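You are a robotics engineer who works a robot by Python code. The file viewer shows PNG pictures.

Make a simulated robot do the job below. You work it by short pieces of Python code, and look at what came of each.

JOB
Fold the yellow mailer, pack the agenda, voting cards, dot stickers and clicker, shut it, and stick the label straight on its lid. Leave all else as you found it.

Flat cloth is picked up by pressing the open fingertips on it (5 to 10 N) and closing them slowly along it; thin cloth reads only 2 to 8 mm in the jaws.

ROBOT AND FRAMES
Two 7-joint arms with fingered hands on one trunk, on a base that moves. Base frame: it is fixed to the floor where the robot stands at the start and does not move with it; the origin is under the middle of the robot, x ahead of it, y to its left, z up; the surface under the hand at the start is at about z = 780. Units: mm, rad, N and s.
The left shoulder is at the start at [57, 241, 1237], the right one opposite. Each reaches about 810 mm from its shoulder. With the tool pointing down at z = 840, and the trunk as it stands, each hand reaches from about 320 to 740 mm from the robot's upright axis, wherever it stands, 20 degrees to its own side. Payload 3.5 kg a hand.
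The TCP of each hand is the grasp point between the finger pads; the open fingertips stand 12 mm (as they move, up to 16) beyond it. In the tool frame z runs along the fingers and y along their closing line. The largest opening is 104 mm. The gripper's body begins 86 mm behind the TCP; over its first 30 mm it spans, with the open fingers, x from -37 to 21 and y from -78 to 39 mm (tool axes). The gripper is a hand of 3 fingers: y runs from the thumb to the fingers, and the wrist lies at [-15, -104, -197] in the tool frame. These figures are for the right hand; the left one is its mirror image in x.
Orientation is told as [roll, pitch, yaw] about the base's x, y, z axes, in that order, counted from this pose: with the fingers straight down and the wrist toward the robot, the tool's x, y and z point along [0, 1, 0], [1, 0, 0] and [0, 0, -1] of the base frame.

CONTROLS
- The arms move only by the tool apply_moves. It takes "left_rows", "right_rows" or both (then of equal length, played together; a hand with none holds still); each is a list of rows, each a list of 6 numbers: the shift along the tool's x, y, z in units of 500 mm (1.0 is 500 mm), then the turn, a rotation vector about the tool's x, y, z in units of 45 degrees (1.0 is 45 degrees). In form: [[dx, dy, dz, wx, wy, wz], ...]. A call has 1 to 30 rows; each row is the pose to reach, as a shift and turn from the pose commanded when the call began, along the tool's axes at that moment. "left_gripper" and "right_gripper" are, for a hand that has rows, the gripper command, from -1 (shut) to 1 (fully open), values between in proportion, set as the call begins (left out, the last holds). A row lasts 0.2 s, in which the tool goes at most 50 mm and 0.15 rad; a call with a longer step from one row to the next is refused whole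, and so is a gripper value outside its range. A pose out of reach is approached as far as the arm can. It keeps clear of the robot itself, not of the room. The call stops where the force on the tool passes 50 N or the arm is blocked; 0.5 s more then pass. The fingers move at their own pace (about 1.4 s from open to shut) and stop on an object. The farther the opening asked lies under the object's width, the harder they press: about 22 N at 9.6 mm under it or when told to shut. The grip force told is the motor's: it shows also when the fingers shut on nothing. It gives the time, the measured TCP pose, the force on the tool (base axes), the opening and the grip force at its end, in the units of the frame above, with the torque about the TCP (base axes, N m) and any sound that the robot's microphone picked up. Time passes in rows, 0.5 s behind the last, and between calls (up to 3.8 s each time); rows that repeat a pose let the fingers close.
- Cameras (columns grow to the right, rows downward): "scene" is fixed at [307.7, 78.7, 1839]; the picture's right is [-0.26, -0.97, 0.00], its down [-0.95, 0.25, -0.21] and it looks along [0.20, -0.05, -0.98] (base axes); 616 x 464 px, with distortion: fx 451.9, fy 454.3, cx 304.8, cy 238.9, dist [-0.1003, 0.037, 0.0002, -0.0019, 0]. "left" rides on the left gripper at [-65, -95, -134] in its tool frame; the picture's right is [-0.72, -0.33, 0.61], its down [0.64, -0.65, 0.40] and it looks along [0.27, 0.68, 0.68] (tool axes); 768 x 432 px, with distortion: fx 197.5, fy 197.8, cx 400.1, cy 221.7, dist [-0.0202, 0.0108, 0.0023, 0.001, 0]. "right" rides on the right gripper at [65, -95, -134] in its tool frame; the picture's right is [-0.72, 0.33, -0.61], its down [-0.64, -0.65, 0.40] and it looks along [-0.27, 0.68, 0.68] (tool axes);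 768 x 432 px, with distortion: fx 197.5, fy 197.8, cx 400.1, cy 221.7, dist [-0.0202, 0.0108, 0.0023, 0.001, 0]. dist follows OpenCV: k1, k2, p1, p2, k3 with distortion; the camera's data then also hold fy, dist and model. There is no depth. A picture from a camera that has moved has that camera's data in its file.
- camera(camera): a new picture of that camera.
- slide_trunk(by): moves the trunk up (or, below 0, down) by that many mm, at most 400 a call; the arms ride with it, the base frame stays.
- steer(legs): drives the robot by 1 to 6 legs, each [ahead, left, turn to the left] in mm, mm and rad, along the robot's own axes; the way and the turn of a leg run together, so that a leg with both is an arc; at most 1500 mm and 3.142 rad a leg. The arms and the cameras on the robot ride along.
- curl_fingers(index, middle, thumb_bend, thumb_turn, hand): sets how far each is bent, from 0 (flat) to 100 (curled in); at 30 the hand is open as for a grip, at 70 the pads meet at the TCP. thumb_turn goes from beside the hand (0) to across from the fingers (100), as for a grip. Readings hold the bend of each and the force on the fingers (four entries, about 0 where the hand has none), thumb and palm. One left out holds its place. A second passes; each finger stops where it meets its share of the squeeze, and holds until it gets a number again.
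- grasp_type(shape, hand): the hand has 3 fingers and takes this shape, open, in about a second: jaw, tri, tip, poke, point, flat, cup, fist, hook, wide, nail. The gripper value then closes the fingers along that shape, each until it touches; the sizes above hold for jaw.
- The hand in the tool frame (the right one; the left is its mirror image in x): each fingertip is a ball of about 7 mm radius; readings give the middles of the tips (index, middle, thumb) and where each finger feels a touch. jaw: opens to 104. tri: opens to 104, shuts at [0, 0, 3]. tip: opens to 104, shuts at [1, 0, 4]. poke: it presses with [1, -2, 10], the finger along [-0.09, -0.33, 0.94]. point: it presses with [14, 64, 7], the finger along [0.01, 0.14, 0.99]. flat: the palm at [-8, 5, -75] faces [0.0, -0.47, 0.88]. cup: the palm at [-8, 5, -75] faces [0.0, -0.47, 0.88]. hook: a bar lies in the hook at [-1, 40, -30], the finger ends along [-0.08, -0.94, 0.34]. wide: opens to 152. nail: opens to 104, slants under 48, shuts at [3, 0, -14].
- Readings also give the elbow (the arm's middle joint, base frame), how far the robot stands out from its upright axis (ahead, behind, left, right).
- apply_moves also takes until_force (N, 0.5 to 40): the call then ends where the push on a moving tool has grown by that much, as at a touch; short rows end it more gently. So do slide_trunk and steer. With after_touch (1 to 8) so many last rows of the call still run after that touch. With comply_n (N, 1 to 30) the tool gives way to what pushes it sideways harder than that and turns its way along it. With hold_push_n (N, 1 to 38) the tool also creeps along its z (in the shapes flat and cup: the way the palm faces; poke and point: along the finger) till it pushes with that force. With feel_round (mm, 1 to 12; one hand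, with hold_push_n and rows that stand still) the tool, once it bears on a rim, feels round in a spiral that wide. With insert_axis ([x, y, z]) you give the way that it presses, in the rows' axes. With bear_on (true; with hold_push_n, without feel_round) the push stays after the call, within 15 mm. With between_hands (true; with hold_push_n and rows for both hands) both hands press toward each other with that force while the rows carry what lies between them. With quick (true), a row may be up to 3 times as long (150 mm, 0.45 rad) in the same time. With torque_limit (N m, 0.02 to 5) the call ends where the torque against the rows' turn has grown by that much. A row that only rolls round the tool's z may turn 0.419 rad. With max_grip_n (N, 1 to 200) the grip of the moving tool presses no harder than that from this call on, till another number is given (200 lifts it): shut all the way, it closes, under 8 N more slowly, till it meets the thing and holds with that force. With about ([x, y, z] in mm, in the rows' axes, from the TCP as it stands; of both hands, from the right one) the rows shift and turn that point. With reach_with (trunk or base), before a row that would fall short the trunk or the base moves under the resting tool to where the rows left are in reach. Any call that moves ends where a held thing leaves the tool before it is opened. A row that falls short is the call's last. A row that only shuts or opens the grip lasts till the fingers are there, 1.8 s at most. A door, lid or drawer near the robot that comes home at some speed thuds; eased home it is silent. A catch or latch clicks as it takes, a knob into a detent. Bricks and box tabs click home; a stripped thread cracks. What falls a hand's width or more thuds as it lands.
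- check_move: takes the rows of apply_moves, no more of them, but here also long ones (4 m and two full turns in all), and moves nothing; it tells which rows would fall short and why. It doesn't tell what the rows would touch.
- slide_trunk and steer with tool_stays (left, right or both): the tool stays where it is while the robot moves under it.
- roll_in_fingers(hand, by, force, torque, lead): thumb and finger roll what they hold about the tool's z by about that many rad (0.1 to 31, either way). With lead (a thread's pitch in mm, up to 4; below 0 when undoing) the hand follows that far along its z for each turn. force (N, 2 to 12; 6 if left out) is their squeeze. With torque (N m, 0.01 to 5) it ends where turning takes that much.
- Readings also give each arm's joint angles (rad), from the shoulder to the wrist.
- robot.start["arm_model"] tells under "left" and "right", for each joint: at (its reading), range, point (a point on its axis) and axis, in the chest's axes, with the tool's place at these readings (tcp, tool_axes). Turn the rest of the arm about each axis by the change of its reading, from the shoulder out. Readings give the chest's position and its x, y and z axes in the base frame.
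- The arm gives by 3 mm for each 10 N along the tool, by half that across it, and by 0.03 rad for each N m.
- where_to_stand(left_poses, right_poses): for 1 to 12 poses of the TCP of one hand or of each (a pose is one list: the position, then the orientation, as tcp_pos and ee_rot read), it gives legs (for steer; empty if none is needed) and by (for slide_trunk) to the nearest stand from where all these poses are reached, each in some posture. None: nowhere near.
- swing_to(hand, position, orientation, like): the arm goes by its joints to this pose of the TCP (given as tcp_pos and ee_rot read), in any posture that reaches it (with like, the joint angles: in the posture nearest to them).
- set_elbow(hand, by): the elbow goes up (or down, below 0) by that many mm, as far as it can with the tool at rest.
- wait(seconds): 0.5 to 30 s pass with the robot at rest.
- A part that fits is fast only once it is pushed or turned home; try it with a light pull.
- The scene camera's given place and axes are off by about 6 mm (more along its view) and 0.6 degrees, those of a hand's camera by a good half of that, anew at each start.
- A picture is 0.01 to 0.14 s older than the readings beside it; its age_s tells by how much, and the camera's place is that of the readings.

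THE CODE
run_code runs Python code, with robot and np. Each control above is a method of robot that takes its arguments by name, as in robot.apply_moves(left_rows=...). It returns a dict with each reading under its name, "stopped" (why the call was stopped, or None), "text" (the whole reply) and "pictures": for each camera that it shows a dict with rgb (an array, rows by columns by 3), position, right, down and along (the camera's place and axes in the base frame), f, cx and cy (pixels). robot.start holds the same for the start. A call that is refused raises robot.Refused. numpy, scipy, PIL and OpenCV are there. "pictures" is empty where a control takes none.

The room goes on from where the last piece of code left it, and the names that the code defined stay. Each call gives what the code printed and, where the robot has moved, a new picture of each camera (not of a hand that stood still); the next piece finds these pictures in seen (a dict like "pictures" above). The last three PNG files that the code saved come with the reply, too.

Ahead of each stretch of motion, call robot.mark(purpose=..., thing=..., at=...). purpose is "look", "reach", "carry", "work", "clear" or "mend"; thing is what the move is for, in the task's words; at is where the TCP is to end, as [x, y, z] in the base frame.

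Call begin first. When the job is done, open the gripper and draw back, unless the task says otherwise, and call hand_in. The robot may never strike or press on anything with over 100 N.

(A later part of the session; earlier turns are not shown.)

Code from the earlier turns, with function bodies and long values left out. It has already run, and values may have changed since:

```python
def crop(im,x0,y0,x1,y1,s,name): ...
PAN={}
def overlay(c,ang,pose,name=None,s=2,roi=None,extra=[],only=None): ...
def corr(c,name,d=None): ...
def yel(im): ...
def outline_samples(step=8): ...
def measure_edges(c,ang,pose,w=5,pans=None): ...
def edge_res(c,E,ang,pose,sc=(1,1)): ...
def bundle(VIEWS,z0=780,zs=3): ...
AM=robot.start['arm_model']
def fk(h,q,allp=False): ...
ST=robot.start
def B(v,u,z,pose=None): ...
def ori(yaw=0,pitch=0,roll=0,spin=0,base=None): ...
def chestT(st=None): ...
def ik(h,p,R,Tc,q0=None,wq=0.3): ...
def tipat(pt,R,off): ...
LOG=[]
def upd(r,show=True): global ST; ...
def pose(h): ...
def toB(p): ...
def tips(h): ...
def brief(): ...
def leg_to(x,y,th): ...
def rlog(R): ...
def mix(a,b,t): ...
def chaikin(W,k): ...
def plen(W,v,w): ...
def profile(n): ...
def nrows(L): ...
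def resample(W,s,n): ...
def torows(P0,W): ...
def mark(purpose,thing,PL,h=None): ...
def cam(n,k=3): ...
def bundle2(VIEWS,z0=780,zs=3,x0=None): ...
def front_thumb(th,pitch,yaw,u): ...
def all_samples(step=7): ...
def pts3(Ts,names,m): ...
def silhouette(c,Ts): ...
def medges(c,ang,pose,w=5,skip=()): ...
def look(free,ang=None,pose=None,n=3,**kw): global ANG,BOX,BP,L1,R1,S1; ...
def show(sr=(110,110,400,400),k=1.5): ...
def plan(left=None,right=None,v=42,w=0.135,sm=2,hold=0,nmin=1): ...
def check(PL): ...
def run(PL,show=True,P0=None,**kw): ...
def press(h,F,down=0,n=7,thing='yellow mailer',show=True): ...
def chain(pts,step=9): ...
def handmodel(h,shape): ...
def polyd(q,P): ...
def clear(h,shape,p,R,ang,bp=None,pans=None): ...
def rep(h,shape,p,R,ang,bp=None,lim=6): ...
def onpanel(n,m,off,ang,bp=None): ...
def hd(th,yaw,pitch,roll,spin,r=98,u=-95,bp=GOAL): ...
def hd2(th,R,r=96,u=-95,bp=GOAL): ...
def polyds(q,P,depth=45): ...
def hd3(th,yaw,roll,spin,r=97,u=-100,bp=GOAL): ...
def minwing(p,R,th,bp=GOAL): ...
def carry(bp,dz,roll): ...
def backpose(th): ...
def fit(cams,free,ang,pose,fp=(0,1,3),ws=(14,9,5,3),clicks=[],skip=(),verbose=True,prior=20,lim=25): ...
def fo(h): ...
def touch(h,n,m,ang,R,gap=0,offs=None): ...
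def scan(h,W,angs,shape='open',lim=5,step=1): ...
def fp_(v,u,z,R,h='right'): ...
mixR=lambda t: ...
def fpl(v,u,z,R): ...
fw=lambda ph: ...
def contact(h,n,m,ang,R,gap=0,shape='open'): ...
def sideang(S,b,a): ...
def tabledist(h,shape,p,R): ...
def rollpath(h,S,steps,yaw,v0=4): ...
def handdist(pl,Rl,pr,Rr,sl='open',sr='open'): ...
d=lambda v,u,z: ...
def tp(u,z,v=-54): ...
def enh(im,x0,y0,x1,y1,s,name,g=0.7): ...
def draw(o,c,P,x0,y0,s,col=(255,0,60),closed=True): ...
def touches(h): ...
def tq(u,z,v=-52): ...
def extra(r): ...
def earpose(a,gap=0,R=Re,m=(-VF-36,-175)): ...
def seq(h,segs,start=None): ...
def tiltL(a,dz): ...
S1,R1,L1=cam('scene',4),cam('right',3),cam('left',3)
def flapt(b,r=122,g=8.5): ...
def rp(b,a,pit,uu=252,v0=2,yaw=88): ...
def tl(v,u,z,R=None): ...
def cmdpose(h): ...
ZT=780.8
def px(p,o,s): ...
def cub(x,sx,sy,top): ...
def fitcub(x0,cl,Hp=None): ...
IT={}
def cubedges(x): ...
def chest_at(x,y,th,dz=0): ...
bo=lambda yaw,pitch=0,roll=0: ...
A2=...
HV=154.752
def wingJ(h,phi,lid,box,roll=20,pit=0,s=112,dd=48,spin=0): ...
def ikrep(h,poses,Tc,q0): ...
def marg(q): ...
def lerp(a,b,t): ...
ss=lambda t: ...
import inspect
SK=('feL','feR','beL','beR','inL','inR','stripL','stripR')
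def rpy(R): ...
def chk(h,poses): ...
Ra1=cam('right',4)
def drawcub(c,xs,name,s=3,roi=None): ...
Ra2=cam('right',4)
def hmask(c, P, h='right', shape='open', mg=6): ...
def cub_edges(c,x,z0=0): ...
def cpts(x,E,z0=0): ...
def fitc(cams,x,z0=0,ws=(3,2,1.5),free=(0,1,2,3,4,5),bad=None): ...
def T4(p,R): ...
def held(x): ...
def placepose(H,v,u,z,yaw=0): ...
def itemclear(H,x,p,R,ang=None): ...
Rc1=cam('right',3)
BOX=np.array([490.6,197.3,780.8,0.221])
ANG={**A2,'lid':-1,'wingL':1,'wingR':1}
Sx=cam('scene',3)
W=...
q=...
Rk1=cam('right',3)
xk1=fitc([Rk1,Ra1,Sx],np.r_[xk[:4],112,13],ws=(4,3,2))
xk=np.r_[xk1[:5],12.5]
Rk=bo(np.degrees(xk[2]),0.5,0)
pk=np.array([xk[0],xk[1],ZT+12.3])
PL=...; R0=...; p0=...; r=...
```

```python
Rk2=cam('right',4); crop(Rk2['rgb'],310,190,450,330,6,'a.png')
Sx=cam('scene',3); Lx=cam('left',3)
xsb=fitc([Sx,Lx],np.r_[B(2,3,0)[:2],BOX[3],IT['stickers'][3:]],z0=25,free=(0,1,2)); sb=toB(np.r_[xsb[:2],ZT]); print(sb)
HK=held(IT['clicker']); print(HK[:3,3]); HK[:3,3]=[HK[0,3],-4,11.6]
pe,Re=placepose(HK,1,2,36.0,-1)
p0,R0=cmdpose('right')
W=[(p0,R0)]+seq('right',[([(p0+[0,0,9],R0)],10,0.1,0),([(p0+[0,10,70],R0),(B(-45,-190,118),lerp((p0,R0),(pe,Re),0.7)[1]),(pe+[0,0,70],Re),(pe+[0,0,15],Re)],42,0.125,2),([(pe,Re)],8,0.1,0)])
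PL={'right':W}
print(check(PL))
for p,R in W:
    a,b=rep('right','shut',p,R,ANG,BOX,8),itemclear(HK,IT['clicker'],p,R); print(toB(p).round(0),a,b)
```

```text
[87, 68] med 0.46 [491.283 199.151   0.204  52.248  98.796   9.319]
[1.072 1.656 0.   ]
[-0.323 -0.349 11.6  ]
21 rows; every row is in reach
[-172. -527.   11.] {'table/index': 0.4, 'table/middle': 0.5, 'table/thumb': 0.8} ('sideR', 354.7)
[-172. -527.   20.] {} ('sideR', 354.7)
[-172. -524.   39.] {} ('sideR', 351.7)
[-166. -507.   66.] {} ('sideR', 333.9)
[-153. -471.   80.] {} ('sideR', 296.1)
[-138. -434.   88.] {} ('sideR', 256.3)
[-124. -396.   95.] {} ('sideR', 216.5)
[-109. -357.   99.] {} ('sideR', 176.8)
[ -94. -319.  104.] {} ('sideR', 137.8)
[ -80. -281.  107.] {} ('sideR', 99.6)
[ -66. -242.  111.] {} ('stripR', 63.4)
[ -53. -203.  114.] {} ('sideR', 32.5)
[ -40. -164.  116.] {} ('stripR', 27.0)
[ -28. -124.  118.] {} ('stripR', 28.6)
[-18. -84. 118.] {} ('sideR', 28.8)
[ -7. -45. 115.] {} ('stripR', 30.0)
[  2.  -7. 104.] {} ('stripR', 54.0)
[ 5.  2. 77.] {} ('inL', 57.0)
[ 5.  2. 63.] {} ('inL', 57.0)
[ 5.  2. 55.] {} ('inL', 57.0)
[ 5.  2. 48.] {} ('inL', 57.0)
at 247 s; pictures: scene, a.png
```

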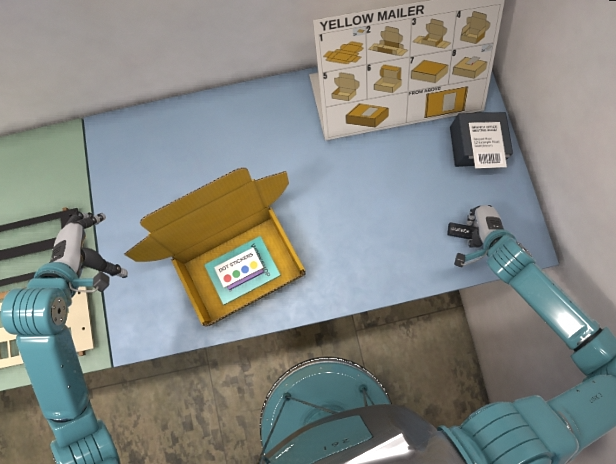

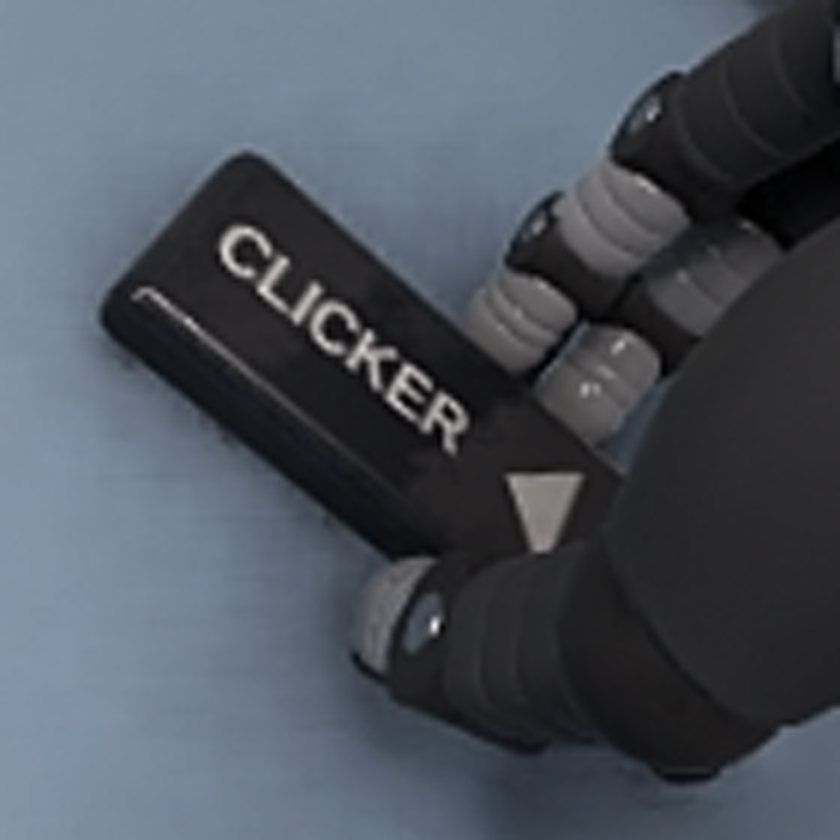

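```python
PL={'right':W[1:]}
mark('carry','clicker',PL)
r=run(PL); print(toB(pe),[toB(t) for t in tips('right')])
```

```text
t 251.0 stopped: None {}
  l box [108.1 182.5 241.7] rot [-0.34 -0.02  0.23] F [-1.2, 0.5, 0.1] T [0.02, -0.01, -0.02] open 98.0 grip 0.1 ff [0.0, 0.0, 0.0, 0.0, 0.0, 0.1] q [ 0.96  0.39 -0.37  1.61  0.65 -1.52  0.6 ]
  r box [ 4.2  3.5 47.1] rot [-0.   -0.01  0.2 ] F [0.6, 0.0, 2.1] T [0.02, 0.0, 0.01] open 24.5 grip 12.1 ff [8.3, 4.5, 0.1, 0.1, 12.7, 0.1] q [ 0.74  0.08 -0.98  1.55  0.02 -1.46  0.96]
[ 4.926  2.323 47.625] [array([19.827,  8.94 , 42.965]), array([19.784, -7.363, 42.985]), array([-21.998,   4.019,  43.912])]
at 251 s; pictures: scene, right
```

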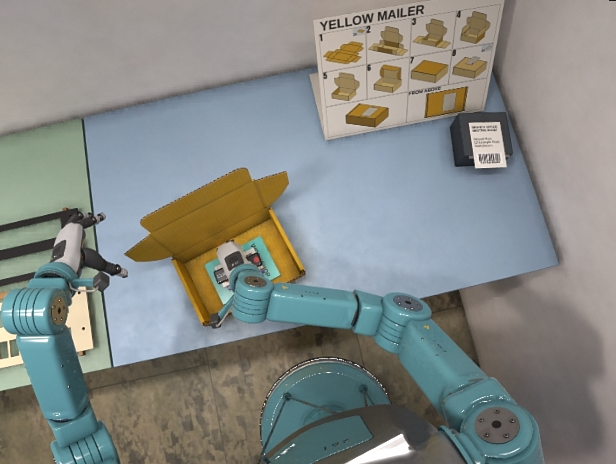

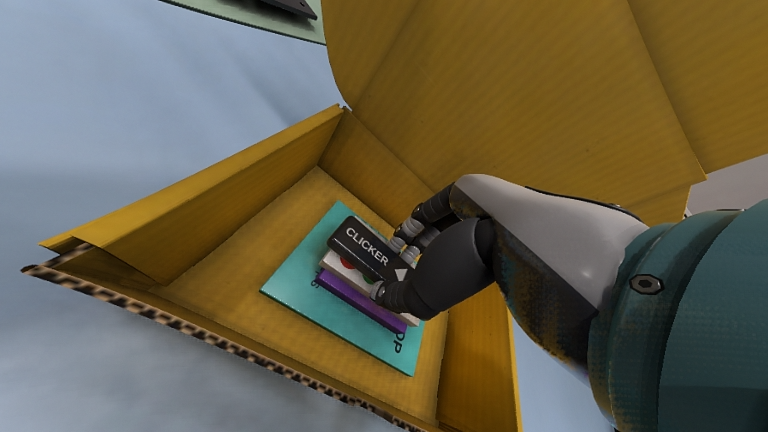

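```python
look(['lid','wingL','wingR','tuck'],ANG,BOX,skip=SK)
a_,p_=fit([R1,L1],['lid','wingL','wingR','tuck'],ANG,BOX,skip=SK)
print({k:PAN[k]['poly'].round(0).tolist() for k in ('lid','wingL','tuck')},HV)
print(ST['chest position'])
```

```text
n [129, 48, 128] med 0.63 pose [490.905 197.606 780.8     0.219   0.      0.   ] {'lid': (-0.9, 0.2), 'wingL': (3.3, 0.9), 'wingR': (2.9, 0.4), 'tuck': (2.4, 0.7)}
n [53, 134] med 0.47 pose [490.668 197.805 780.8     0.222   0.      0.   ] {'lid': (-0.5, 0.2), 'wingL': (2.6, 0.7), 'wingR': (3.0, 0.5), 'tuck': (1.5, 0.5)}
{'lid': [[155.0, -112.0], [308.0, -112.0], [308.0, 112.0], [155.0, 112.0]], 'wingL': [[157.0, 112.0], [159.0, 123.0], [167.0, 138.0], [186.0, 156.0], [221.0, 178.0], [279.0, 178.0], [301.0, 112.0]], 'tuck': [[308.0, -107.0], [359.0, -107.0], [371.0, -102.0], [376.0, -90.0], [376.0, 90.0], [371.0, 102.0], [359.0, 107.0], [308.0, 107.0]]} 154.752
[27.7, 111.7, 1216.8]
at 251 s; pictures: none, as the robot has not moved
```

```python
BOX=np.array([490.7,197.7,780.8,0.221]); ANG={**A2,'lid':-0.8,'wingL':2.5,'wingR':2.5,'tuck':1.5}
from scipy.interpolate import PchipInterpolator as PC
def wingpath(keys,roll=20,s=109,dd=49,n=None):
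    K=np.array(keys,float); t=np.arange(len(K)); f=PC(t,K); out=[]
    for x in np.linspace(0,len(K)-1,n or 4*(len(K)-1)+1):
        phi,lid,pit,spin,ro=f(x); out.append((f(x),{h:wingJ(h,phi,lid,BOX,ro,pit,s,dd,spin) for h in('left','right')}))
    return out
def evalpath(WP,Tc=None,pr=True):
    Tc=chestT() if Tc is None else Tc; q={h:np.array(ST[h+'_joint angles']) for h in('left','right')}; worst=[0,9,999]
    for k,o in WP:
        s='%s '%k.round(0)
        for h in o:
            p,R,an=o[h]; q[h],e,el,wr=ik(h,p,R,Tc,q[h]); c={a:b for a,b in rep(h,'shut',p,R,an,BOX,8).items() if not a.startswith('wing'+h[0].upper())}
            s+='| %s e%.0f m%.2f %s %s '%(h[0],e,marg(q[h]),q[h].round(1),c); worst[0]=max(worst[0],e); worst[1]=min(worst[1],marg(q[h]))
        hd=handdist(*o['left'][:2],*o['right'][:2],'shut','shut'); worst[2]=min(worst[2],hd[0])
        if pr: print(s,hd)
    return worst
np.set_printoptions(precision=2)
keys=[(2.5,-0.8,8,0,20),(45,-1,-4,-6,20),(95,3,-20,-10,20),(95,28,-20,-10,20),(95,58,-20,-10,20)]
WP=wingpath(keys,n=13); print(evalpath(WP))
print(AM['right']['range'])
```

```text
[ 2. -1.  8.  0. 20.] | l e0 m0.69 [ 0.9  0.5 -0.6  1.7  0.6 -1.3  0.9] {} | r e0 m0.77 [ 1.   0.6 -0.7  1.6  0.7 -1.2  0.9] {}  (229.5, np.str_('cam'), np.str_('cam'))
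[16. -1.  4. -2. 20.] | l e0 m0.64 [ 1.1  0.6 -0.9  1.8  0.6 -1.4  1.3] {} | r e0 m0.71 [ 1.1  0.6 -1.   1.7  0.7 -1.3  1.2] {}  (188.5, np.str_('cam'), np.str_('cam'))
[30. -1.  0. -4. 20.] | l e0 m0.58 [ 1.3  0.7 -1.2  1.8  0.7 -1.4  1.6] {} | r e0 m0.64 [ 1.3  0.7 -1.2  1.7  0.8 -1.4  1.5] {}  (149.1, np.str_('cam'), np.str_('cam'))
[45. -1. -4. -6. 20.] | l e0 m0.51 [ 1.5  0.6 -1.5  1.8  0.9 -1.5  2. ] {} | r e0 m0.56 [ 1.5  0.6 -1.4  1.7  0.9 -1.4  1.9] {}  (115.0, np.str_('cam'), np.str_('cam'))
[ 65.  -0. -10.  -8.  20.] | l e0 m0.44 [ 1.6  0.5 -1.6  1.7  1.  -1.6  2.3] {} | r e0 m0.47 [ 1.6  0.5 -1.6  1.7  1.  -1.5  2.2] {}  (86.2, np.str_('cam'), np.str_('cam'))
[ 85.   1. -17.  -9.  20.] | l e0 m0.36 [ 1.7  0.4 -1.7  1.7  1.1 -1.6  2.6] {} | r e0 m0.41 [ 1.7  0.5 -1.6  1.6  1.1 -1.6  2.6] {}  (76.8, np.str_('cam'), np.str_('cam'))
[ 95.   3. -20. -10.  20.] | l e0 m0.18 [ 1.7  0.4 -1.6  1.7  1.1 -1.6  2.8] {} | r e0 m0.27 [ 1.6  0.4 -1.6  1.7  1.1 -1.6  2.7] {}  (78.5, np.str_('cam'), np.str_('cam'))
[ 95.   8. -20. -10.  20.] | l e0 m0.11 [ 1.5  0.5 -1.6  1.8  0.9 -1.7  2.9] {} | r e0 m0.20 [ 1.5  0.5 -1.5  1.8  0.9 -1.7  2.8] {}  (78.5, np.str_('cam'), np.str_('cam'))
[ 95.  18. -20. -10.  20.] | l e0 m0.07 [ 1.2  0.4 -1.3  2.   0.5 -1.9  2.8] {} | r e0 m0.14 [ 1.2  0.5 -1.2  2.   0.5 -1.9  2.7] {}  (78.5, np.str_('cam'), np.str_('cam'))
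[ 95.  28. -20. -10.  20.] | l e0 m0.07 [ 0.7  0.3 -1.   2.1 -0.1 -1.9  2.5] {} | r e0 m0.14 [ 0.7  0.4 -0.9  2.1 -0.1 -1.9  2.4] {}  (78.5, np.str_('cam'), np.str_('cam'))
[ 95.  37. -20. -10.  20.] | l e0 m0.41 [ 0.3  0.1 -0.7  2.1 -0.7 -1.6  2.2] {} | r e0 m0.39 [ 0.3  0.2 -0.7  2.1 -0.6 -1.5  2.1] {}  (78.5, np.str_('cam'), np.str_('cam'))
[ 95.  47. -20. -10.  20.] | l e0 m0.46 [ 0.1  0.1 -0.7  2.  -0.9 -1.3  2.3] {} | r e0 m0.44 [ 0.   0.1 -0.6  2.1 -0.8 -1.2  2.2] {}  (78.5, np.str_('cam'), np.str_('cam'))
[ 95.  58. -20. -10.  20.] | l e0 m0.38 [-0.   0.1 -0.7  1.9 -1.2 -1.   2.6] {'sideL/middle': 7.7, 'stripL/middle': 6.6, 'inL/middle': 6.6} | r e0 m0.44 [-0.1  0.1 -0.6  1.9 -1.1 -0.9  2.6] {'sideR/middle': 7.7, 'stripR/middle': 6.6, 'inR/middle': 6.6}  (78.5, np.str_('cam'), np.str_('cam'))
[np.float64(0.05402994173187988), 0.06726951280921756, 76.8]
[[-1.15192, 2.96706], [-0.40143, 2.56563], [-2.56563, 2.56563], [0.03491, 2.51327], [-2.86234, 2.86234], [-2.00713, 2.00713], [-3.00197, 3.00197]]
at 251 s; pictures: none, as the robot has not moved
```

```python
def score(keys,dz,s=109,dd=49):
    Tc=chest_at(*ST['robot x, y, heading'],dz); WP=wingpath(keys,s=s,dd=dd,n=13)
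    q={h:np.array(ST[h+'_joint angles']) for h in('left','right')}; E=0;M=9;HD=999;C=99;tr=0;first=True
    for k,o in WP:
        for h in ('left',):
            p,R,an=o[h]; qn,e,el,wr=ik(h,p,R,Tc,q[h]); tr+=0 if first else np.abs(qn-q[h]).max(); q[h]=qn; E=max(E,e); M=min(M,marg(qn))
            c=[b for a,b in rep(h,'shut',p,R,an,BOX,30).items() if not a.startswith('wingL')]; C=min([C]+c)
        first=False; HD=min(HD,handdist(*o['left'][:2],*o['right'][:2],'shut','shut')[0])
    return round(E,1),round(M,2),HD,C,round(tr,2)
for dz in (0,21,70,130):
  for pit,sp,r3,r4,r5 in ((-20,-10,20,20,20),(-16,-12,20,15,10),(-25,-12,20,15,10),(-20,-12,30,25,10),(-20,-12,12,10,8),(-30,-12,30,25,10)):
    keys=[(2.5,-0.8,8,0,20),(45,-1,pit/5,sp*0.6,(20+r3)/2),(95,3,pit,sp,r3),(95,28,pit,sp,r4),(95,58,pit,sp,r5)]
    print(dz,pit,sp,r3,r4,r5,score(keys,dz))
```

```text
0 -20 -10 20 20 20 (np.float64(0.0), 0.07, 76.8, 6.6, np.float64(4.36))
0 -16 -12 20 15 10 (np.float64(4.9), 0.05, 46.6, 7.2, np.float64(4.11))
0 -25 -12 20 15 10 (np.float64(0.0), 0.1, 100.3, 6.8, np.float64(3.94))
0 -20 -12 30 25 10 (np.float64(0.0), 0.07, 70.6, 7.0, np.float64(3.7))
0 -20 -12 12 10 8 (np.float64(0.0), 0.05, 65.4, 7.1, np.float64(4.14))
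0 -30 -12 30 25 10 (np.float64(0.0), 0.24, 132.3, 6.5, np.float64(3.37))
21 -20 -10 20 20 20 (np.float64(0.0), 0.07, 76.8, 6.6, np.float64(4.3))
21 -16 -12 20 15 10 (np.float64(0.1), 0.05, 46.6, 7.2, np.float64(4.06))
21 -25 -12 20 15 10 (np.float64(0.0), 0.16, 100.3, 6.8, np.float64(3.86))
21 -20 -12 30 25 10 (np.float64(0.0), 0.1, 70.6, 7.0, np.float64(3.54))
21 -20 -12 12 10 8 (np.float64(0.0), 0.05, 65.4, 7.1, np.float64(4.09))
21 -30 -12 30 25 10 (np.float64(0.0), 0.27, 132.3, 6.5, np.float64(3.31))
70 -20 -10 20 20 20 (np.float64(0.0), 0.09, 76.8, 6.6, np.float64(4.15))
70 -16 -12 20 15 10 (np.float64(0.0), 0.09, 46.6, 7.2, np.float64(3.9))
70 -25 -12 20 15 10 (np.float64(0.1), 0.22, 100.3, 6.8, np.float64(3.64))
70 -20 -12 30 25 10 (np.float64(0.0), 0.15, 70.6, 7.0, np.float64(3.15))
70 -20 -12 12 10 8 (np.float64(0.0), 0.16, 65.4, 7.1, np.float64(3.98))
70 -30 -12 30 25 10 (np.float64(0.0), 0.32, 132.3, 6.5, np.float64(3.04))
130 -20 -10 20 20 20 (np.float64(16.8), 0.05, 76.8, 6.6, np.float64(3.54))
130 -16 -12 20 15 10 (np.float64(0.0), 0.15, 46.6, 7.2, np.float64(3.3))
130 -25 -12 20 15 10 (np.float64(0.0), 0.28, 100.3, 6.8, np.float64(3.28))
130 -20 -12 30 25 10 (np.float64(0.0), 0.2, 70.6, 7.0, np.float64(2.6))
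130 -20 -12 12 10 8 (np.float64(0.0), 0.24, 65.4, 7.1, np.float64(3.8))
130 -30 -12 30 25 10 (np.float64(0.0), 0.4, 132.3, 6.5, np.float64(2.72))
at 251 s; pictures: none, as the robot has not moved
```

```python
keys=[(2.5,-0.8,4,0,20),(45,-1,-7,0,24),(98,3,-26,-13,28),(98,28,-26,-13,22),(98,57,-26,-13,12)]
WP=wingpath(keys,s=110,n=13); print(evalpath(WP))
g={h:WP[0][1][h][:2] for h in('left','right')}
pr,Rr=cmdpose('right'); pg,Rg=g['right']
WR=[(pr,Rr)]+seq('right',[([(pr+[0,0,75],Rr),(B(5,-130,215),lerp((pr,Rr),(pg,Rg),0.7)[1]),(pg-Rg[:,2]*70+d(-25,-8,0),Rg),(pg-Rg[:,2]*45,Rg),(pg,Rg)],36,0.12,2)])
pl,Rl=cmdpose('left'); pgl,Rgl=g['left']
WL0=seq('left',[([(pgl-Rgl[:,2]*40,Rgl),(pgl,Rgl)],16,0.1,2)])
WL=[(pl,Rl)]*(len(WR)-len(WL0))+WL0
PL={'left':WL,'right':WR}; print(check(PL))
def hm_open(h,op):
    a,N=handmodel(h,'open'); b,_=handmodel(h,'shut')
    return (a*op/104+b*(1-op/104)) if len(a)==len(b) else None,N
for (a,A),(p,R) in zip(WL,WR): print(toB(a).round(0),rep('left','open',a,A,ANG,BOX,10),toB(p).round(0),rep('right','open',p,R,ANG,BOX,12),rep('right','shut',p,R,ANG,BOX,12))
```

```text
[ 2. -1.  4.  0. 20.] | l e0 m0.67 [ 1.   0.5 -0.7  1.6  0.7 -1.3  0.9] {} | r e0 m0.73 [ 1.   0.5 -0.7  1.6  0.8 -1.3  0.8] {}  (236.0, np.str_('cam'), np.str_('cam'))
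[16. -1.  1.  0. 21.] | l e0 m0.65 [ 1.1  0.6 -1.   1.7  0.7 -1.4  1.3] {} | r e0 m0.69 [ 1.1  0.6 -0.9  1.7  0.8 -1.3  1.2] {}  (197.2, np.str_('cam'), np.str_('cam'))
[30. -1. -3.  0. 23.] | l e0 m0.60 [ 1.3  0.7 -1.2  1.8  0.8 -1.4  1.7] {} | r e0 m0.63 [ 1.3  0.7 -1.2  1.7  0.8 -1.4  1.6] {}  (161.8, np.str_('cam'), np.str_('cam'))
[45. -1. -7.  0. 24.] | l e0 m0.51 [ 1.5  0.6 -1.4  1.8  0.8 -1.5  2.1] {} | r e0 m0.55 [ 1.4  0.6 -1.4  1.7  0.8 -1.5  2. ] {}  (133.1, np.str_('cam'), np.str_('cam'))
[ 66.  -0. -14.  -3.  26.] | l e0 m0.43 [ 1.5  0.6 -1.5  1.8  0.9 -1.6  2.4] {} | r e0 m0.47 [ 1.5  0.6 -1.5  1.7  0.9 -1.5  2.3] {}  (116.6, np.str_('cam'), np.str_('cam'))
[ 88.   1. -22. -10.  27.] | l e0 m0.33 [ 1.5  0.5 -1.5  1.8  0.9 -1.6  2.7] {} | r e0 m0.41 [ 1.5  0.5 -1.4  1.8  0.9 -1.6  2.6] {}  (114.0, np.str_('cam'), np.str_('cam'))
[ 98.   3. -26. -13.  28.] | l e0 m0.23 [ 1.4  0.5 -1.4  1.8  0.8 -1.7  2.8] {} | r e0 m0.32 [ 1.4  0.5 -1.3  1.8  0.8 -1.7  2.7] {}  (115.1, np.str_('cam'), np.str_('cam'))
[ 98.   9. -26. -13.  27.] | l e0 m0.21 [ 1.2  0.5 -1.2  1.9  0.6 -1.8  2.7] {} | r e0 m0.27 [ 1.2  0.5 -1.2  1.9  0.6 -1.7  2.7] {}  (114.6, np.str_('cam'), np.str_('cam'))
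[ 98.  18. -26. -13.  25.] | l e0 m0.12 [ 0.9  0.4 -1.   2.   0.2 -1.9  2.6] {} | r e0 m0.19 [ 0.9  0.5 -1.   2.   0.2 -1.8  2.5] {}  (113.2, np.str_('cam'), np.str_('cam'))
[ 98.  28. -26. -13.  22.] | l e0 m0.22 [ 0.5  0.3 -0.8  2.1 -0.2 -1.8  2.3] {} | r e0 m0.28 [ 0.5  0.3 -0.8  2.1 -0.1 -1.7  2.3] {}  (111.7, np.str_('cam'), np.str_('cam'))
[ 98.  37. -26. -13.  19.] | l e0 m0.37 [ 0.2  0.1 -0.6  2.1 -0.5 -1.5  2.1] {} | r e0 m0.35 [ 0.2  0.1 -0.6  2.2 -0.4 -1.5  2. ] {}  (110.0, np.str_('cam'), np.str_('cam'))
[ 98.  47. -26. -13.  16.] | l e0 m0.39 [ 0.1  0.1 -0.6  2.1 -0.7 -1.3  2.2] {} | r e0 m0.38 [ 0.1  0.1 -0.5  2.1 -0.6 -1.2  2.1] {}  (108.1, np.str_('cam'), np.str_('cam'))
[ 98.  57. -26. -13.  12.] | l e0 m0.47 [-0.   0.1 -0.6  2.  -0.9 -1.1  2.3] {} | r e0 m0.45 [-0.   0.1 -0.5  2.1 -0.8 -1.   2.2] {}  (105.9, np.str_('cam'), np.str_('cam'))
[np.float64(0.02766314651086509), 0.12379726194315399, 105.9]
14 rows; every row is in reach
[108. 182. 242.] {} [ 4.  3. 47.] {'back/index': 11.2, 'back/middle': 10.6} {}
[108. 182. 242.] {} [ 4.  3. 63.] {'back/middle': 11.8} {}
[108. 182. 242.] {} [ 4.  2. 92.] {} {}
[108. 182. 242.] {} [  4. -12. 123.] {} {}
[108. 182. 242.] {} [  4. -36. 147.] {} {}
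[108. 182. 242.] {} [  4. -63. 169.] {} {}
[108. 182. 242.] {} [  6. -92. 188.] {} {}
[108. 182. 242.] {} [  12. -120.  207.] {} {}
[108. 182. 242.] {} [  24. -146.  225.] {'wingR/index': 9.1, 'wingR/middle': 8.9} {}
[102. 179. 236.] {} [  45. -170.  240.] {} {}
[ 95. 175. 223.] {} [  72. -187.  247.] {} {}
[ 93. 169. 210.] {} [  92. -175.  225.] {} {'wingR/index': 11.5, 'wingR/middle': 11.1}
[ 93. 164. 196.] {} [  93. -166.  201.] {} {'wingR/index': -1.8, 'wingR/middle': -1.8, 'wingR/thumb': 0.4}
[ 93. 162. 189.] {} [  93. -162.  189.] {} {'wingR/index': -1.0, 'wingR/middle': -1.0, 'wingR/thumb': -0.5}
at 251 s; pictures: scene
```

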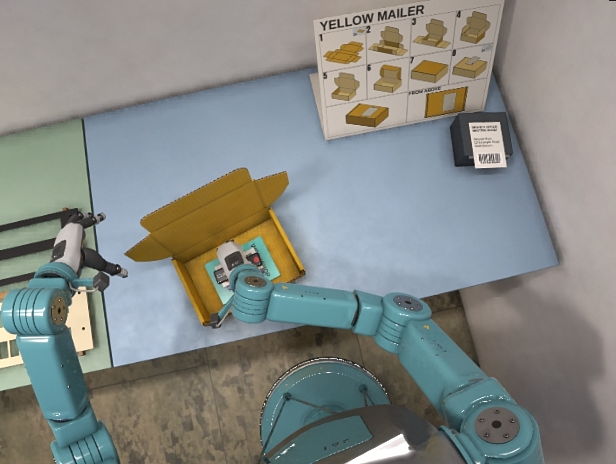

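```python
_hm0=handmodel
def handmodel(h,shape):
    if isinstance(shape,str): return _hm0(h,shape)
    t=shape/104.; m=lambda a,b: [tuple(np.array(x)*t+np.array(y)*(1-t)) for x,y in zip(a,b)]
    P={}
    P['index']=chain(m([(12,33,-77,10),(9,53,-34,9),(7,60,-9,7.5),(6,59,3,7)],[(12,33,-77,10),(9,36,-31,9),(7,21,-7,7.5),(6,7,4,7)]))
    P['middle']=chain(m([(-13,35,-79,10),(-12,56,-34,9),(-11,61,-9,7.5),(-11,59,4,7)],[(-13,35,-79,10),(-12,38,-31,9),(-11,22,-7,7.5),(-11,7,4,7)]))
    P['thumb']=chain(m([(6,-22,-86,16),(3,-37,-50,12),(1,-49,-15,8.5),(0,-59,2,7.5)],[(6,-22,-86,16),(3,-33,-47,12),(1,-21,-13,8.5),(0,-8,3,7.5)]))
    S=np.concatenate([np.array(v) for v in P.values()]); N=np.concatenate([[k]*len(v) for k,v in P.items()])
    if h=='left': S[:,0]*=-1
    S0,N0=_hm0(h,'open'); k=np.isin(N0,['palm','wrist','cam'])
    return np.r_[S,S0[k]],np.r_[N,N0[k]]
WR=[(pr,Rr)]+seq('right',[([(pr+[0,0,75],Rr),(B(0,-150,235),lerp((pr,Rr),(pg,Rg),0.8)[1]),(pg-Rg[:,2]*72+d(-20,-12,0),Rg),(pg-Rg[:,2]*45,Rg),(pg,Rg)],38,0.12,2)])
WL=[(pl,Rl)]*(len(WR)-len(WL0))+WL0
PLa={'left':WL,'right':WR}; print(check(PLa))
for (a,A),(p,R) in zip(WL,WR): print(toB(a).round(0),rep('left',52,a,A,ANG,BOX,12),toB(p).round(0),rep('right',52,p,R,ANG,BOX,15))
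def rows_from(WP,v=14,w=0.115):
    out={}; S={h:plen([o[h][:2] for k,o in WP],v,w) for h in('left','right')}; s=np.maximum(S['left'],S['right']); n=nrows(s[-1])
    return {h:resample([o[h][:2] for k,o in WP],s,n) for h in('left','right')}
WP=wingpath(keys,s=110,n=81); PLw=rows_from(WP); print(len(PLw['left']))
print(check({h:[PLa[h][5],PLa[h][9],PLa[h][-1]]+PLw[h] for h in PLw}))
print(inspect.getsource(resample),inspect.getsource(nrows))
```

```text
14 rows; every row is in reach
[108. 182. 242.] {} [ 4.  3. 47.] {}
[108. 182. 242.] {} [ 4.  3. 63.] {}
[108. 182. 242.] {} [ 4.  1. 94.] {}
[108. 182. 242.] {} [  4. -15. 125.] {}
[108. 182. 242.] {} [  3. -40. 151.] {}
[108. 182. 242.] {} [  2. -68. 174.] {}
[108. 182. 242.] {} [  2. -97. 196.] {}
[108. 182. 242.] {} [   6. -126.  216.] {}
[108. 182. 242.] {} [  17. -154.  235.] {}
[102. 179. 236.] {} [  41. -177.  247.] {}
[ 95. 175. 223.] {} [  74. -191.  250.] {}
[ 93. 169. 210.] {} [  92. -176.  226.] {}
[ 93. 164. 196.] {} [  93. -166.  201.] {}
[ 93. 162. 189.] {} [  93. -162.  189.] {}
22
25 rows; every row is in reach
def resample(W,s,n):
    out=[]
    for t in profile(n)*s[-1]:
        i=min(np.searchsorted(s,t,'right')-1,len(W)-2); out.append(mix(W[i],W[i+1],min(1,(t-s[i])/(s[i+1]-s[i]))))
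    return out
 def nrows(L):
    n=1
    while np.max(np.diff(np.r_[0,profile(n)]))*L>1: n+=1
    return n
at 251 s; pictures: scene
```

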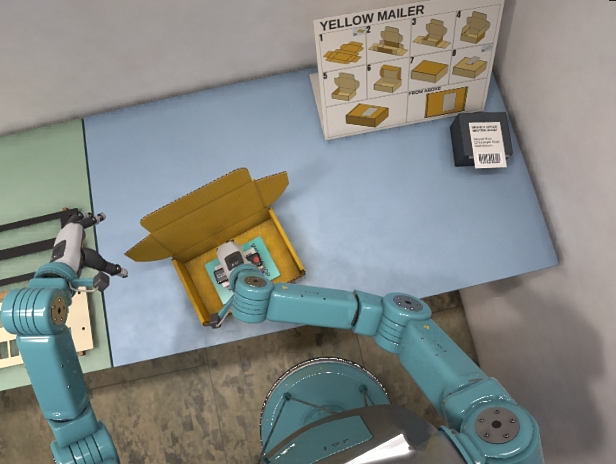

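```python
mark('reach','yellow mailer',PLa,'right')
r=run(PLa,right_gripper=-0.32,left_gripper=-0.05)
for h in PLa: print(h,(pose(h)[0]-PLa[h][-1][0]).round(1),ST[h+'_fingertips'])
look(['lid','wingL','wingR','tuck'],ANG,BOX,skip=SK)
a_,p_=fit([R1,L1],['lid','wingL','wingR','tuck'],ANG,BOX,skip=SK)
overlay(R1,a_,p_,'a.png',2,(100,0,668,432));overlay(L1,a_,p_,'b.png',2,(100,0,668,432));
```

```text
t 256.1 stopped: None {}
  l box [ 92.6 161.7 189.6] rot [-0.35  0.03  0.29] F [0.7, 0.6, 0.0] T [0.04, 0.02, 0.01] open 48.5 grip 0.0 ff [0.0, 0.0, 0.0, 0.1, 0.0, 0.0] q [ 0.84  0.36 -0.41  1.65  0.55 -1.48  0.7 ]
  r box [  91.6 -160.8  188.9] rot [0.33 0.03 0.15] F [0.2, 0.2, 0.4] T [-0.01, 0.0, -0.01] open 52.9 grip 0.0 ff [0.0, 0.0, 0.0, 0.0, 0.0, 0.0] q [ 0.9   0.39 -0.47  1.58  0.63 -1.42  0.65]
left [-0.6 -0.5  0.4] [[-6.1, 32.1, 4.0], [11.6, 30.3, 4.2], [-0.5, -32.3, 2.6]]
right [-2.   0.9 -0.3] [[5.6, 33.0, 4.1], [-10.5, 32.8, 4.2], [-0.3, -33.9, 2.9]]
n [211, 89, 80] med 0.66 pose [490.69 196.17 780.8    0.23   0.     0.  ] {'lid': (-3.0, 0.3), 'wingL': (4.4, 0.5), 'wingR': (7.2, 0.6), 'tuck': (4.2, 0.8)}
n [90, 101] med 0.67 pose [490.27 195.93 780.8    0.23   0.     0.  ] {'lid': (-1.2, 0.3), 'wingL': (1.5, 0.8), 'wingR': (6.3, 0.9), 'tuck': (1.2, 1.0)}
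at 256 s; pictures: scene, right, left, a.png, b.png
```

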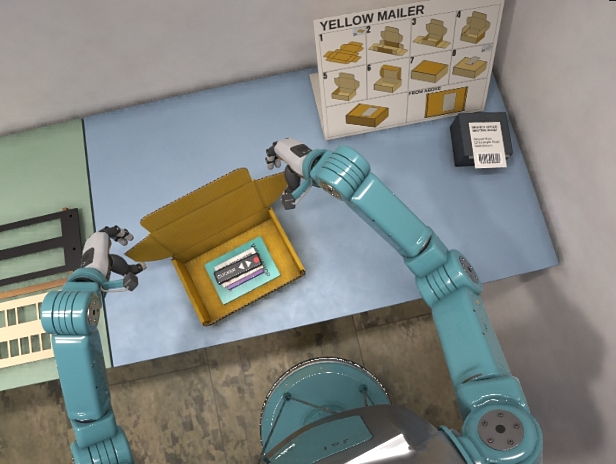

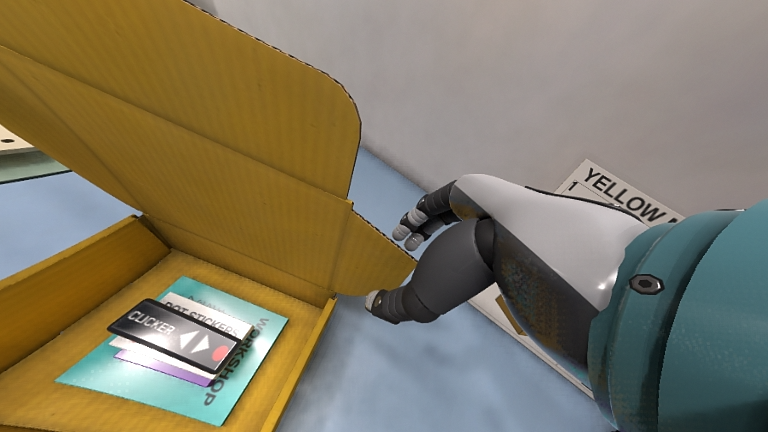

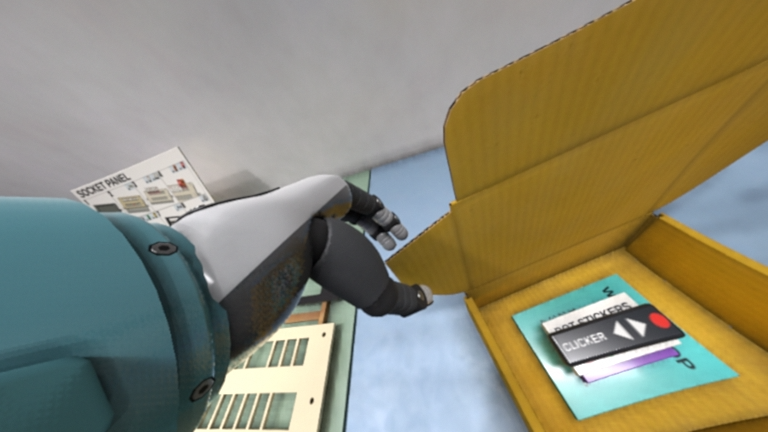

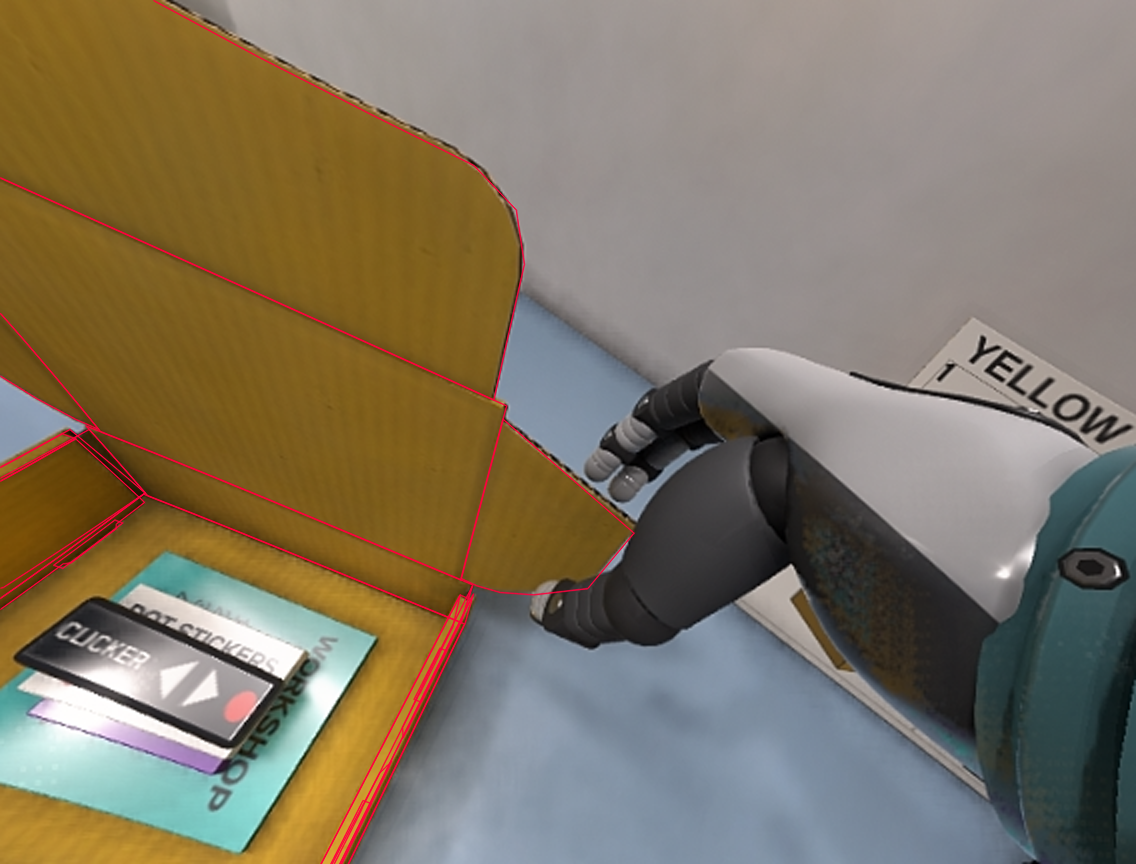

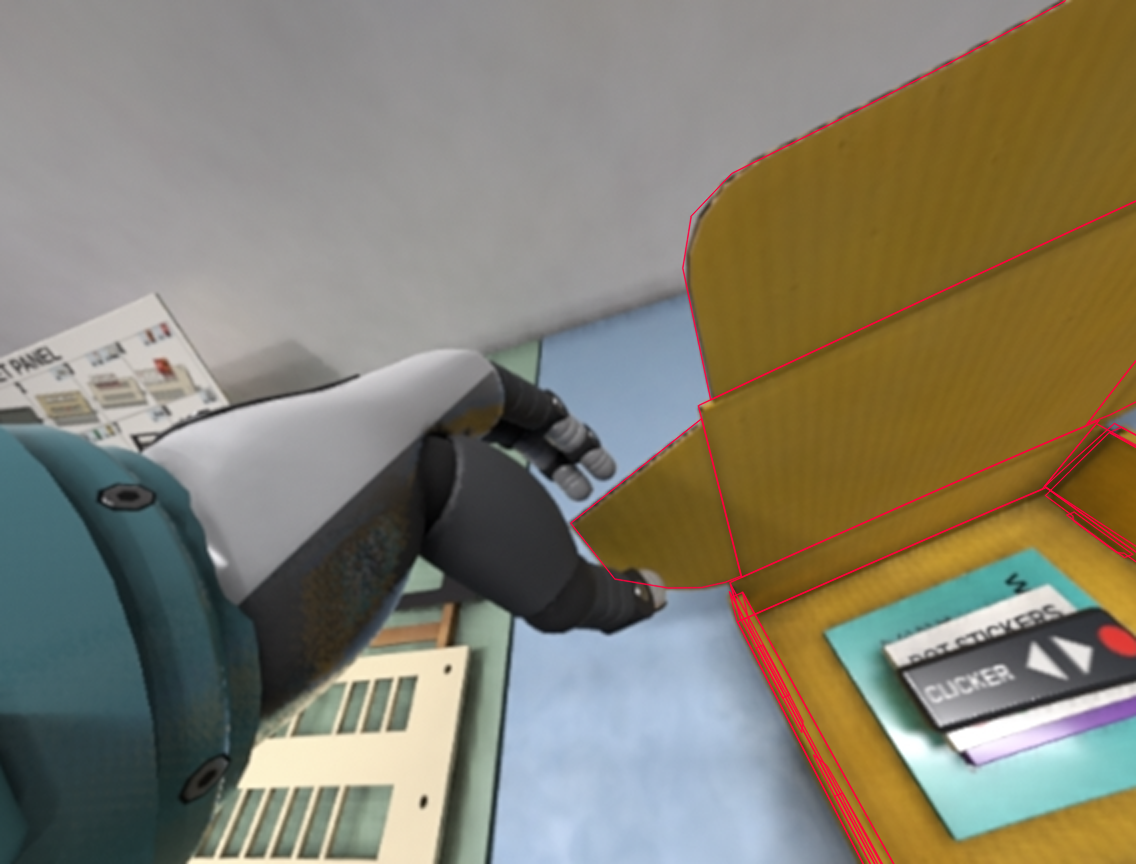

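```python
BOX=np.array([490.5,196.9,780.8,0.224]); ANG={**A2,'lid':-1,'wingL':2,'wingR':3,'tuck':1.5}
WP=wingpath(keys,s=110,n=81)
PL={h:[WP[0][1][h][:2]]*3 for h in('left','right')}
mark('reach','yellow mailer',PL,'right')
r=run(PL,left_gripper=-1,right_gripper=-1,max_grip_n=20)
for h in PL: print(h,(pose(h)[0]-PL[h][-1][0]).round(1),ST[h+'_fingertips'],ST.get(h+'_touch'))
```

```text
t 257.2 stopped: None {}
  l box [ 93.9 162.4 188.8] rot [-0.35  0.03  0.29] F [-0.3, -0.2, -0.3] T [0.02, 0.02, 0.01] open 21.7 grip 0.0 ff [0.0, 0.0, 0.0, 0.0, 0.1, 0.0] q [ 0.84  0.36 -0.41  1.66  0.55 -1.48  0.7 ]
  r box [  94.1 -162.8  189.6] rot [0.35 0.02 0.16] F [0.4, 0.1, 0.7] T [0.0, -0.02, -0.02] open 25.8 grip 0.0 ff [0.0, 0.1, 0.0, 0.1, 0.1, 0.1] q [ 0.89  0.39 -0.46  1.58  0.64 -1.41  0.64]
left [ 0.5  0.4 -0.4] [[-5.4, 17.4, 3.6], [10.9, 17.3, 3.5], [0.1, -20.0, 3.3]] [None, [9.9, 73.7, 8.5], None]
right [ 0.9 -0.4  0.4] [[6.1, 19.2, 3.8], [-10.9, 18.8, 4.0], [-0.3, -22.5, 2.8]] [[6.3, 12.1, 3.9], [-10.9, 10.9, 3.2], [0.8, -20.8, 3.0]]
at 257 s; pictures: scene, right, left
```

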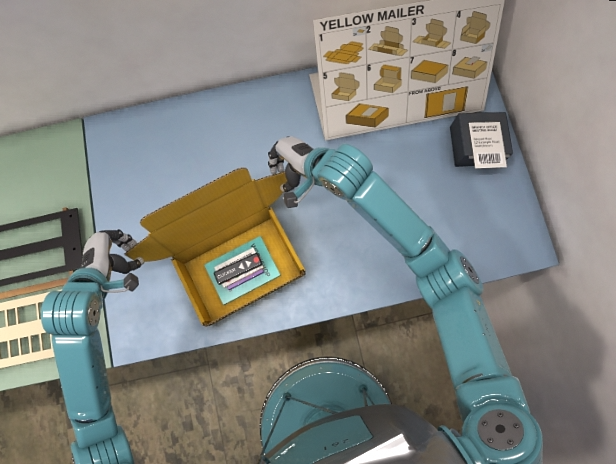

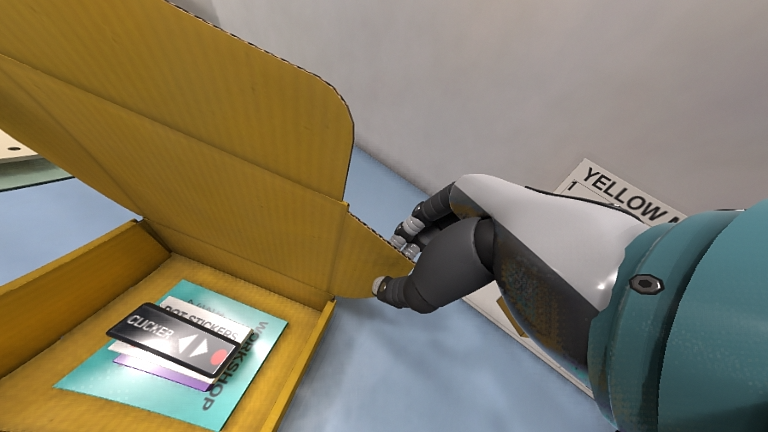

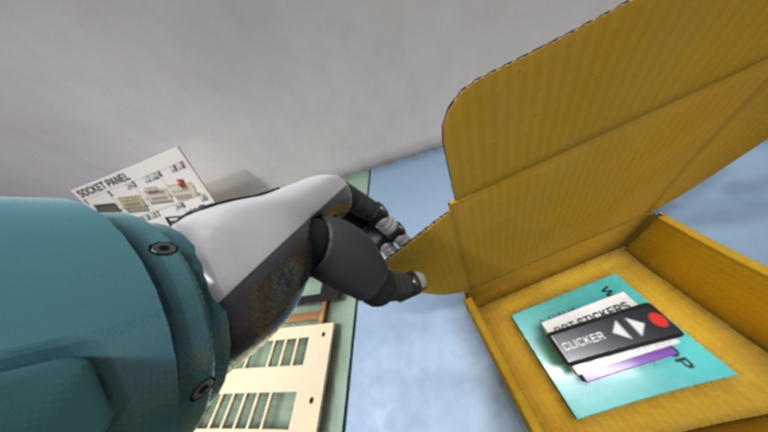

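```python
upd(robot.wait(seconds=0.5))
for h in PL: print(h,ST[h+'_fingertips'],ST.get(h+'_touch'))
a_,p_=fit([cam('right',3),cam('left',3)],['lid','wingL','wingR','tuck'],ANG,BOX,skip=SK)
```

```text
t 259.2 stopped: None {}
  l box [ 92.8 161.3 188.3] rot [-0.35  0.03  0.29] F [-0.9, -0.3, 0.1] T [0.03, -0.01, 0.02] open 0.2 grip 19.8 ff [13.2, 6.1, 0.1, 0.0, 19.4, 0.1] q [ 0.84  0.36 -0.41  1.66  0.55 -1.48  0.7 ]
  r box [  94.2 -163.1  189.2] rot [0.35 0.02 0.16] F [-0.4, -1.2, 0.1] T [-0.04, -0.01, 0.0] open 0.2 grip 20.0 ff [12.7, 7.5, 0.1, 0.1, 19.9, 0.0] q [ 0.89  0.39 -0.46  1.58  0.64 -1.41  0.64]
left [[-9.3, 3.1, 3.8], [11.0, 4.4, 4.3], [-0.8, -9.3, 2.6]] [[-8.4, -0.5, 4.2], [10.5, 0.1, 2.7], [-1.2, -4.4, 3.0]]
right [[7.6, 4.3, 2.9], [-11.7, 5.4, 3.7], [0.5, -7.9, 2.5]] [[7.2, 0.0, 3.1], [-12.8, 0.8, 3.4], [1.9, -2.5, 3.4]]
n [100, 100] med 0.89 pose [490.01 195.5  780.8    0.24   0.     0.  ] {'lid': (-0.5, 0.2), 'wingL': (-0.5, 0.8), 'wingR': (6.4, 0.9), 'tuck': (1.5, 0.8)}
at 259 s; pictures: scene, right, left
```

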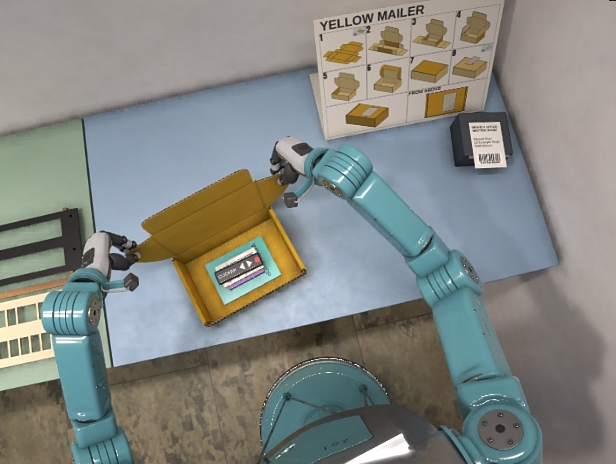

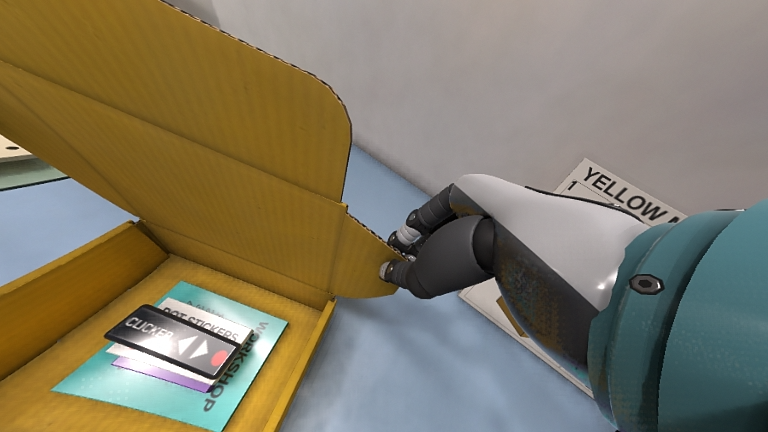

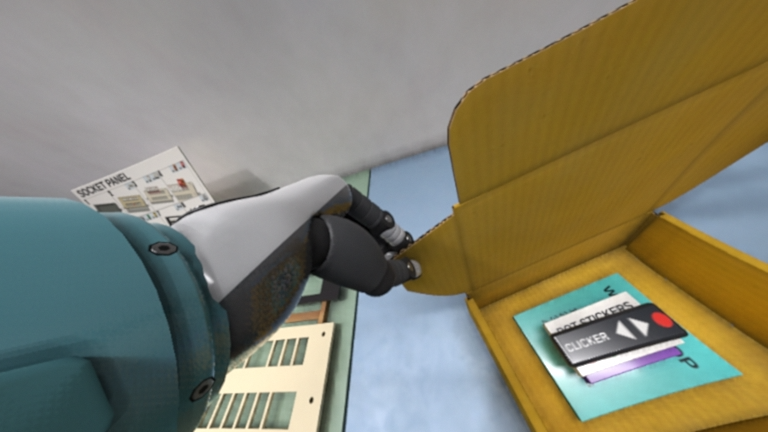

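```python
BOX=np.array([490.3,196.5,780.8,0.229])
WP=wingpath(keys,s=110,n=81)
PL=rows_from(WP[:42],v=12,w=0.11); print(WP[41][0],len(PL['left']))
mark('work','yellow mailer',PL,'right')
r=run(PL)
for h in PL: print(h,(pose(h)[0]-PL[h][-1][0]).round(1),ST[h+'_fingertips'],ST.get(h+'_touch'))
look(['lid','wingL','wingR','tuck'],{'lid':3,'wingL':97,'wingR':97},BOX,skip=SK)
overlay(R1,ANG,BOX,'a.png',2,(100,0,668,432));overlay(L1,ANG,BOX,'b.png',2,(100,0,668,432));
```

```text
[ 98.     3.43 -26.   -13.    27.97] 14
t 262.3 stopped: None {}
  l box [ 38.7 113.7 191.1] rot [-0.5   0.38  1.52] F [-2.7, 8.3, -0.1] T [0.69, 0.18, 0.42] open 0.2 grip 20.2 ff [25.8, 13.9, 0.1, 0.1, 28.3, 0.0] q [ 0.93  0.26 -0.78  1.83  0.3  -2.03  2.33]
  r box [  38.4 -112.8  189.7] rot [ 0.5   0.38 -1.06] F [2.6, -10.8, -1.3] T [-0.71, -0.02, -0.45] open 0.2 grip 20.2 ff [25.0, 16.0, 0.0, 0.0, 30.3, 0.1] q [ 0.88  0.24 -0.68  1.83  0.23 -1.99  2.17]
left [-0.5  6.8  1.3] [[-7.7, 6.3, 5.7], [11.0, 4.4, 4.3], [-2.9, -8.5, 3.3]] [[-8.1, 1.9, 5.8], [7.3, 2.8, 10.8], [-3.3, -11.2, -11.3]]
right [ 2.1 -5.5 -0.1] [[8.9, 4.9, 3.5], [-11.5, 4.8, 4.0], [3.0, -8.6, 3.5]] [[10.8, 1.9, 6.4], [-7.4, 3.1, 10.0], [4.0, -10.8, -11.0]]
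n [180, 39, 39] med 0.32 pose [488.01 197.28 780.8    0.22   0.     0.  ] {'lid': (2.1, 0.3), 'wingL': (95.7, 0.6), 'wingR': (92.2, 1.0), 'tuck': (-6.0, 1.1)}
at 262 s; pictures: scene, right, left, a.png, b.png
```

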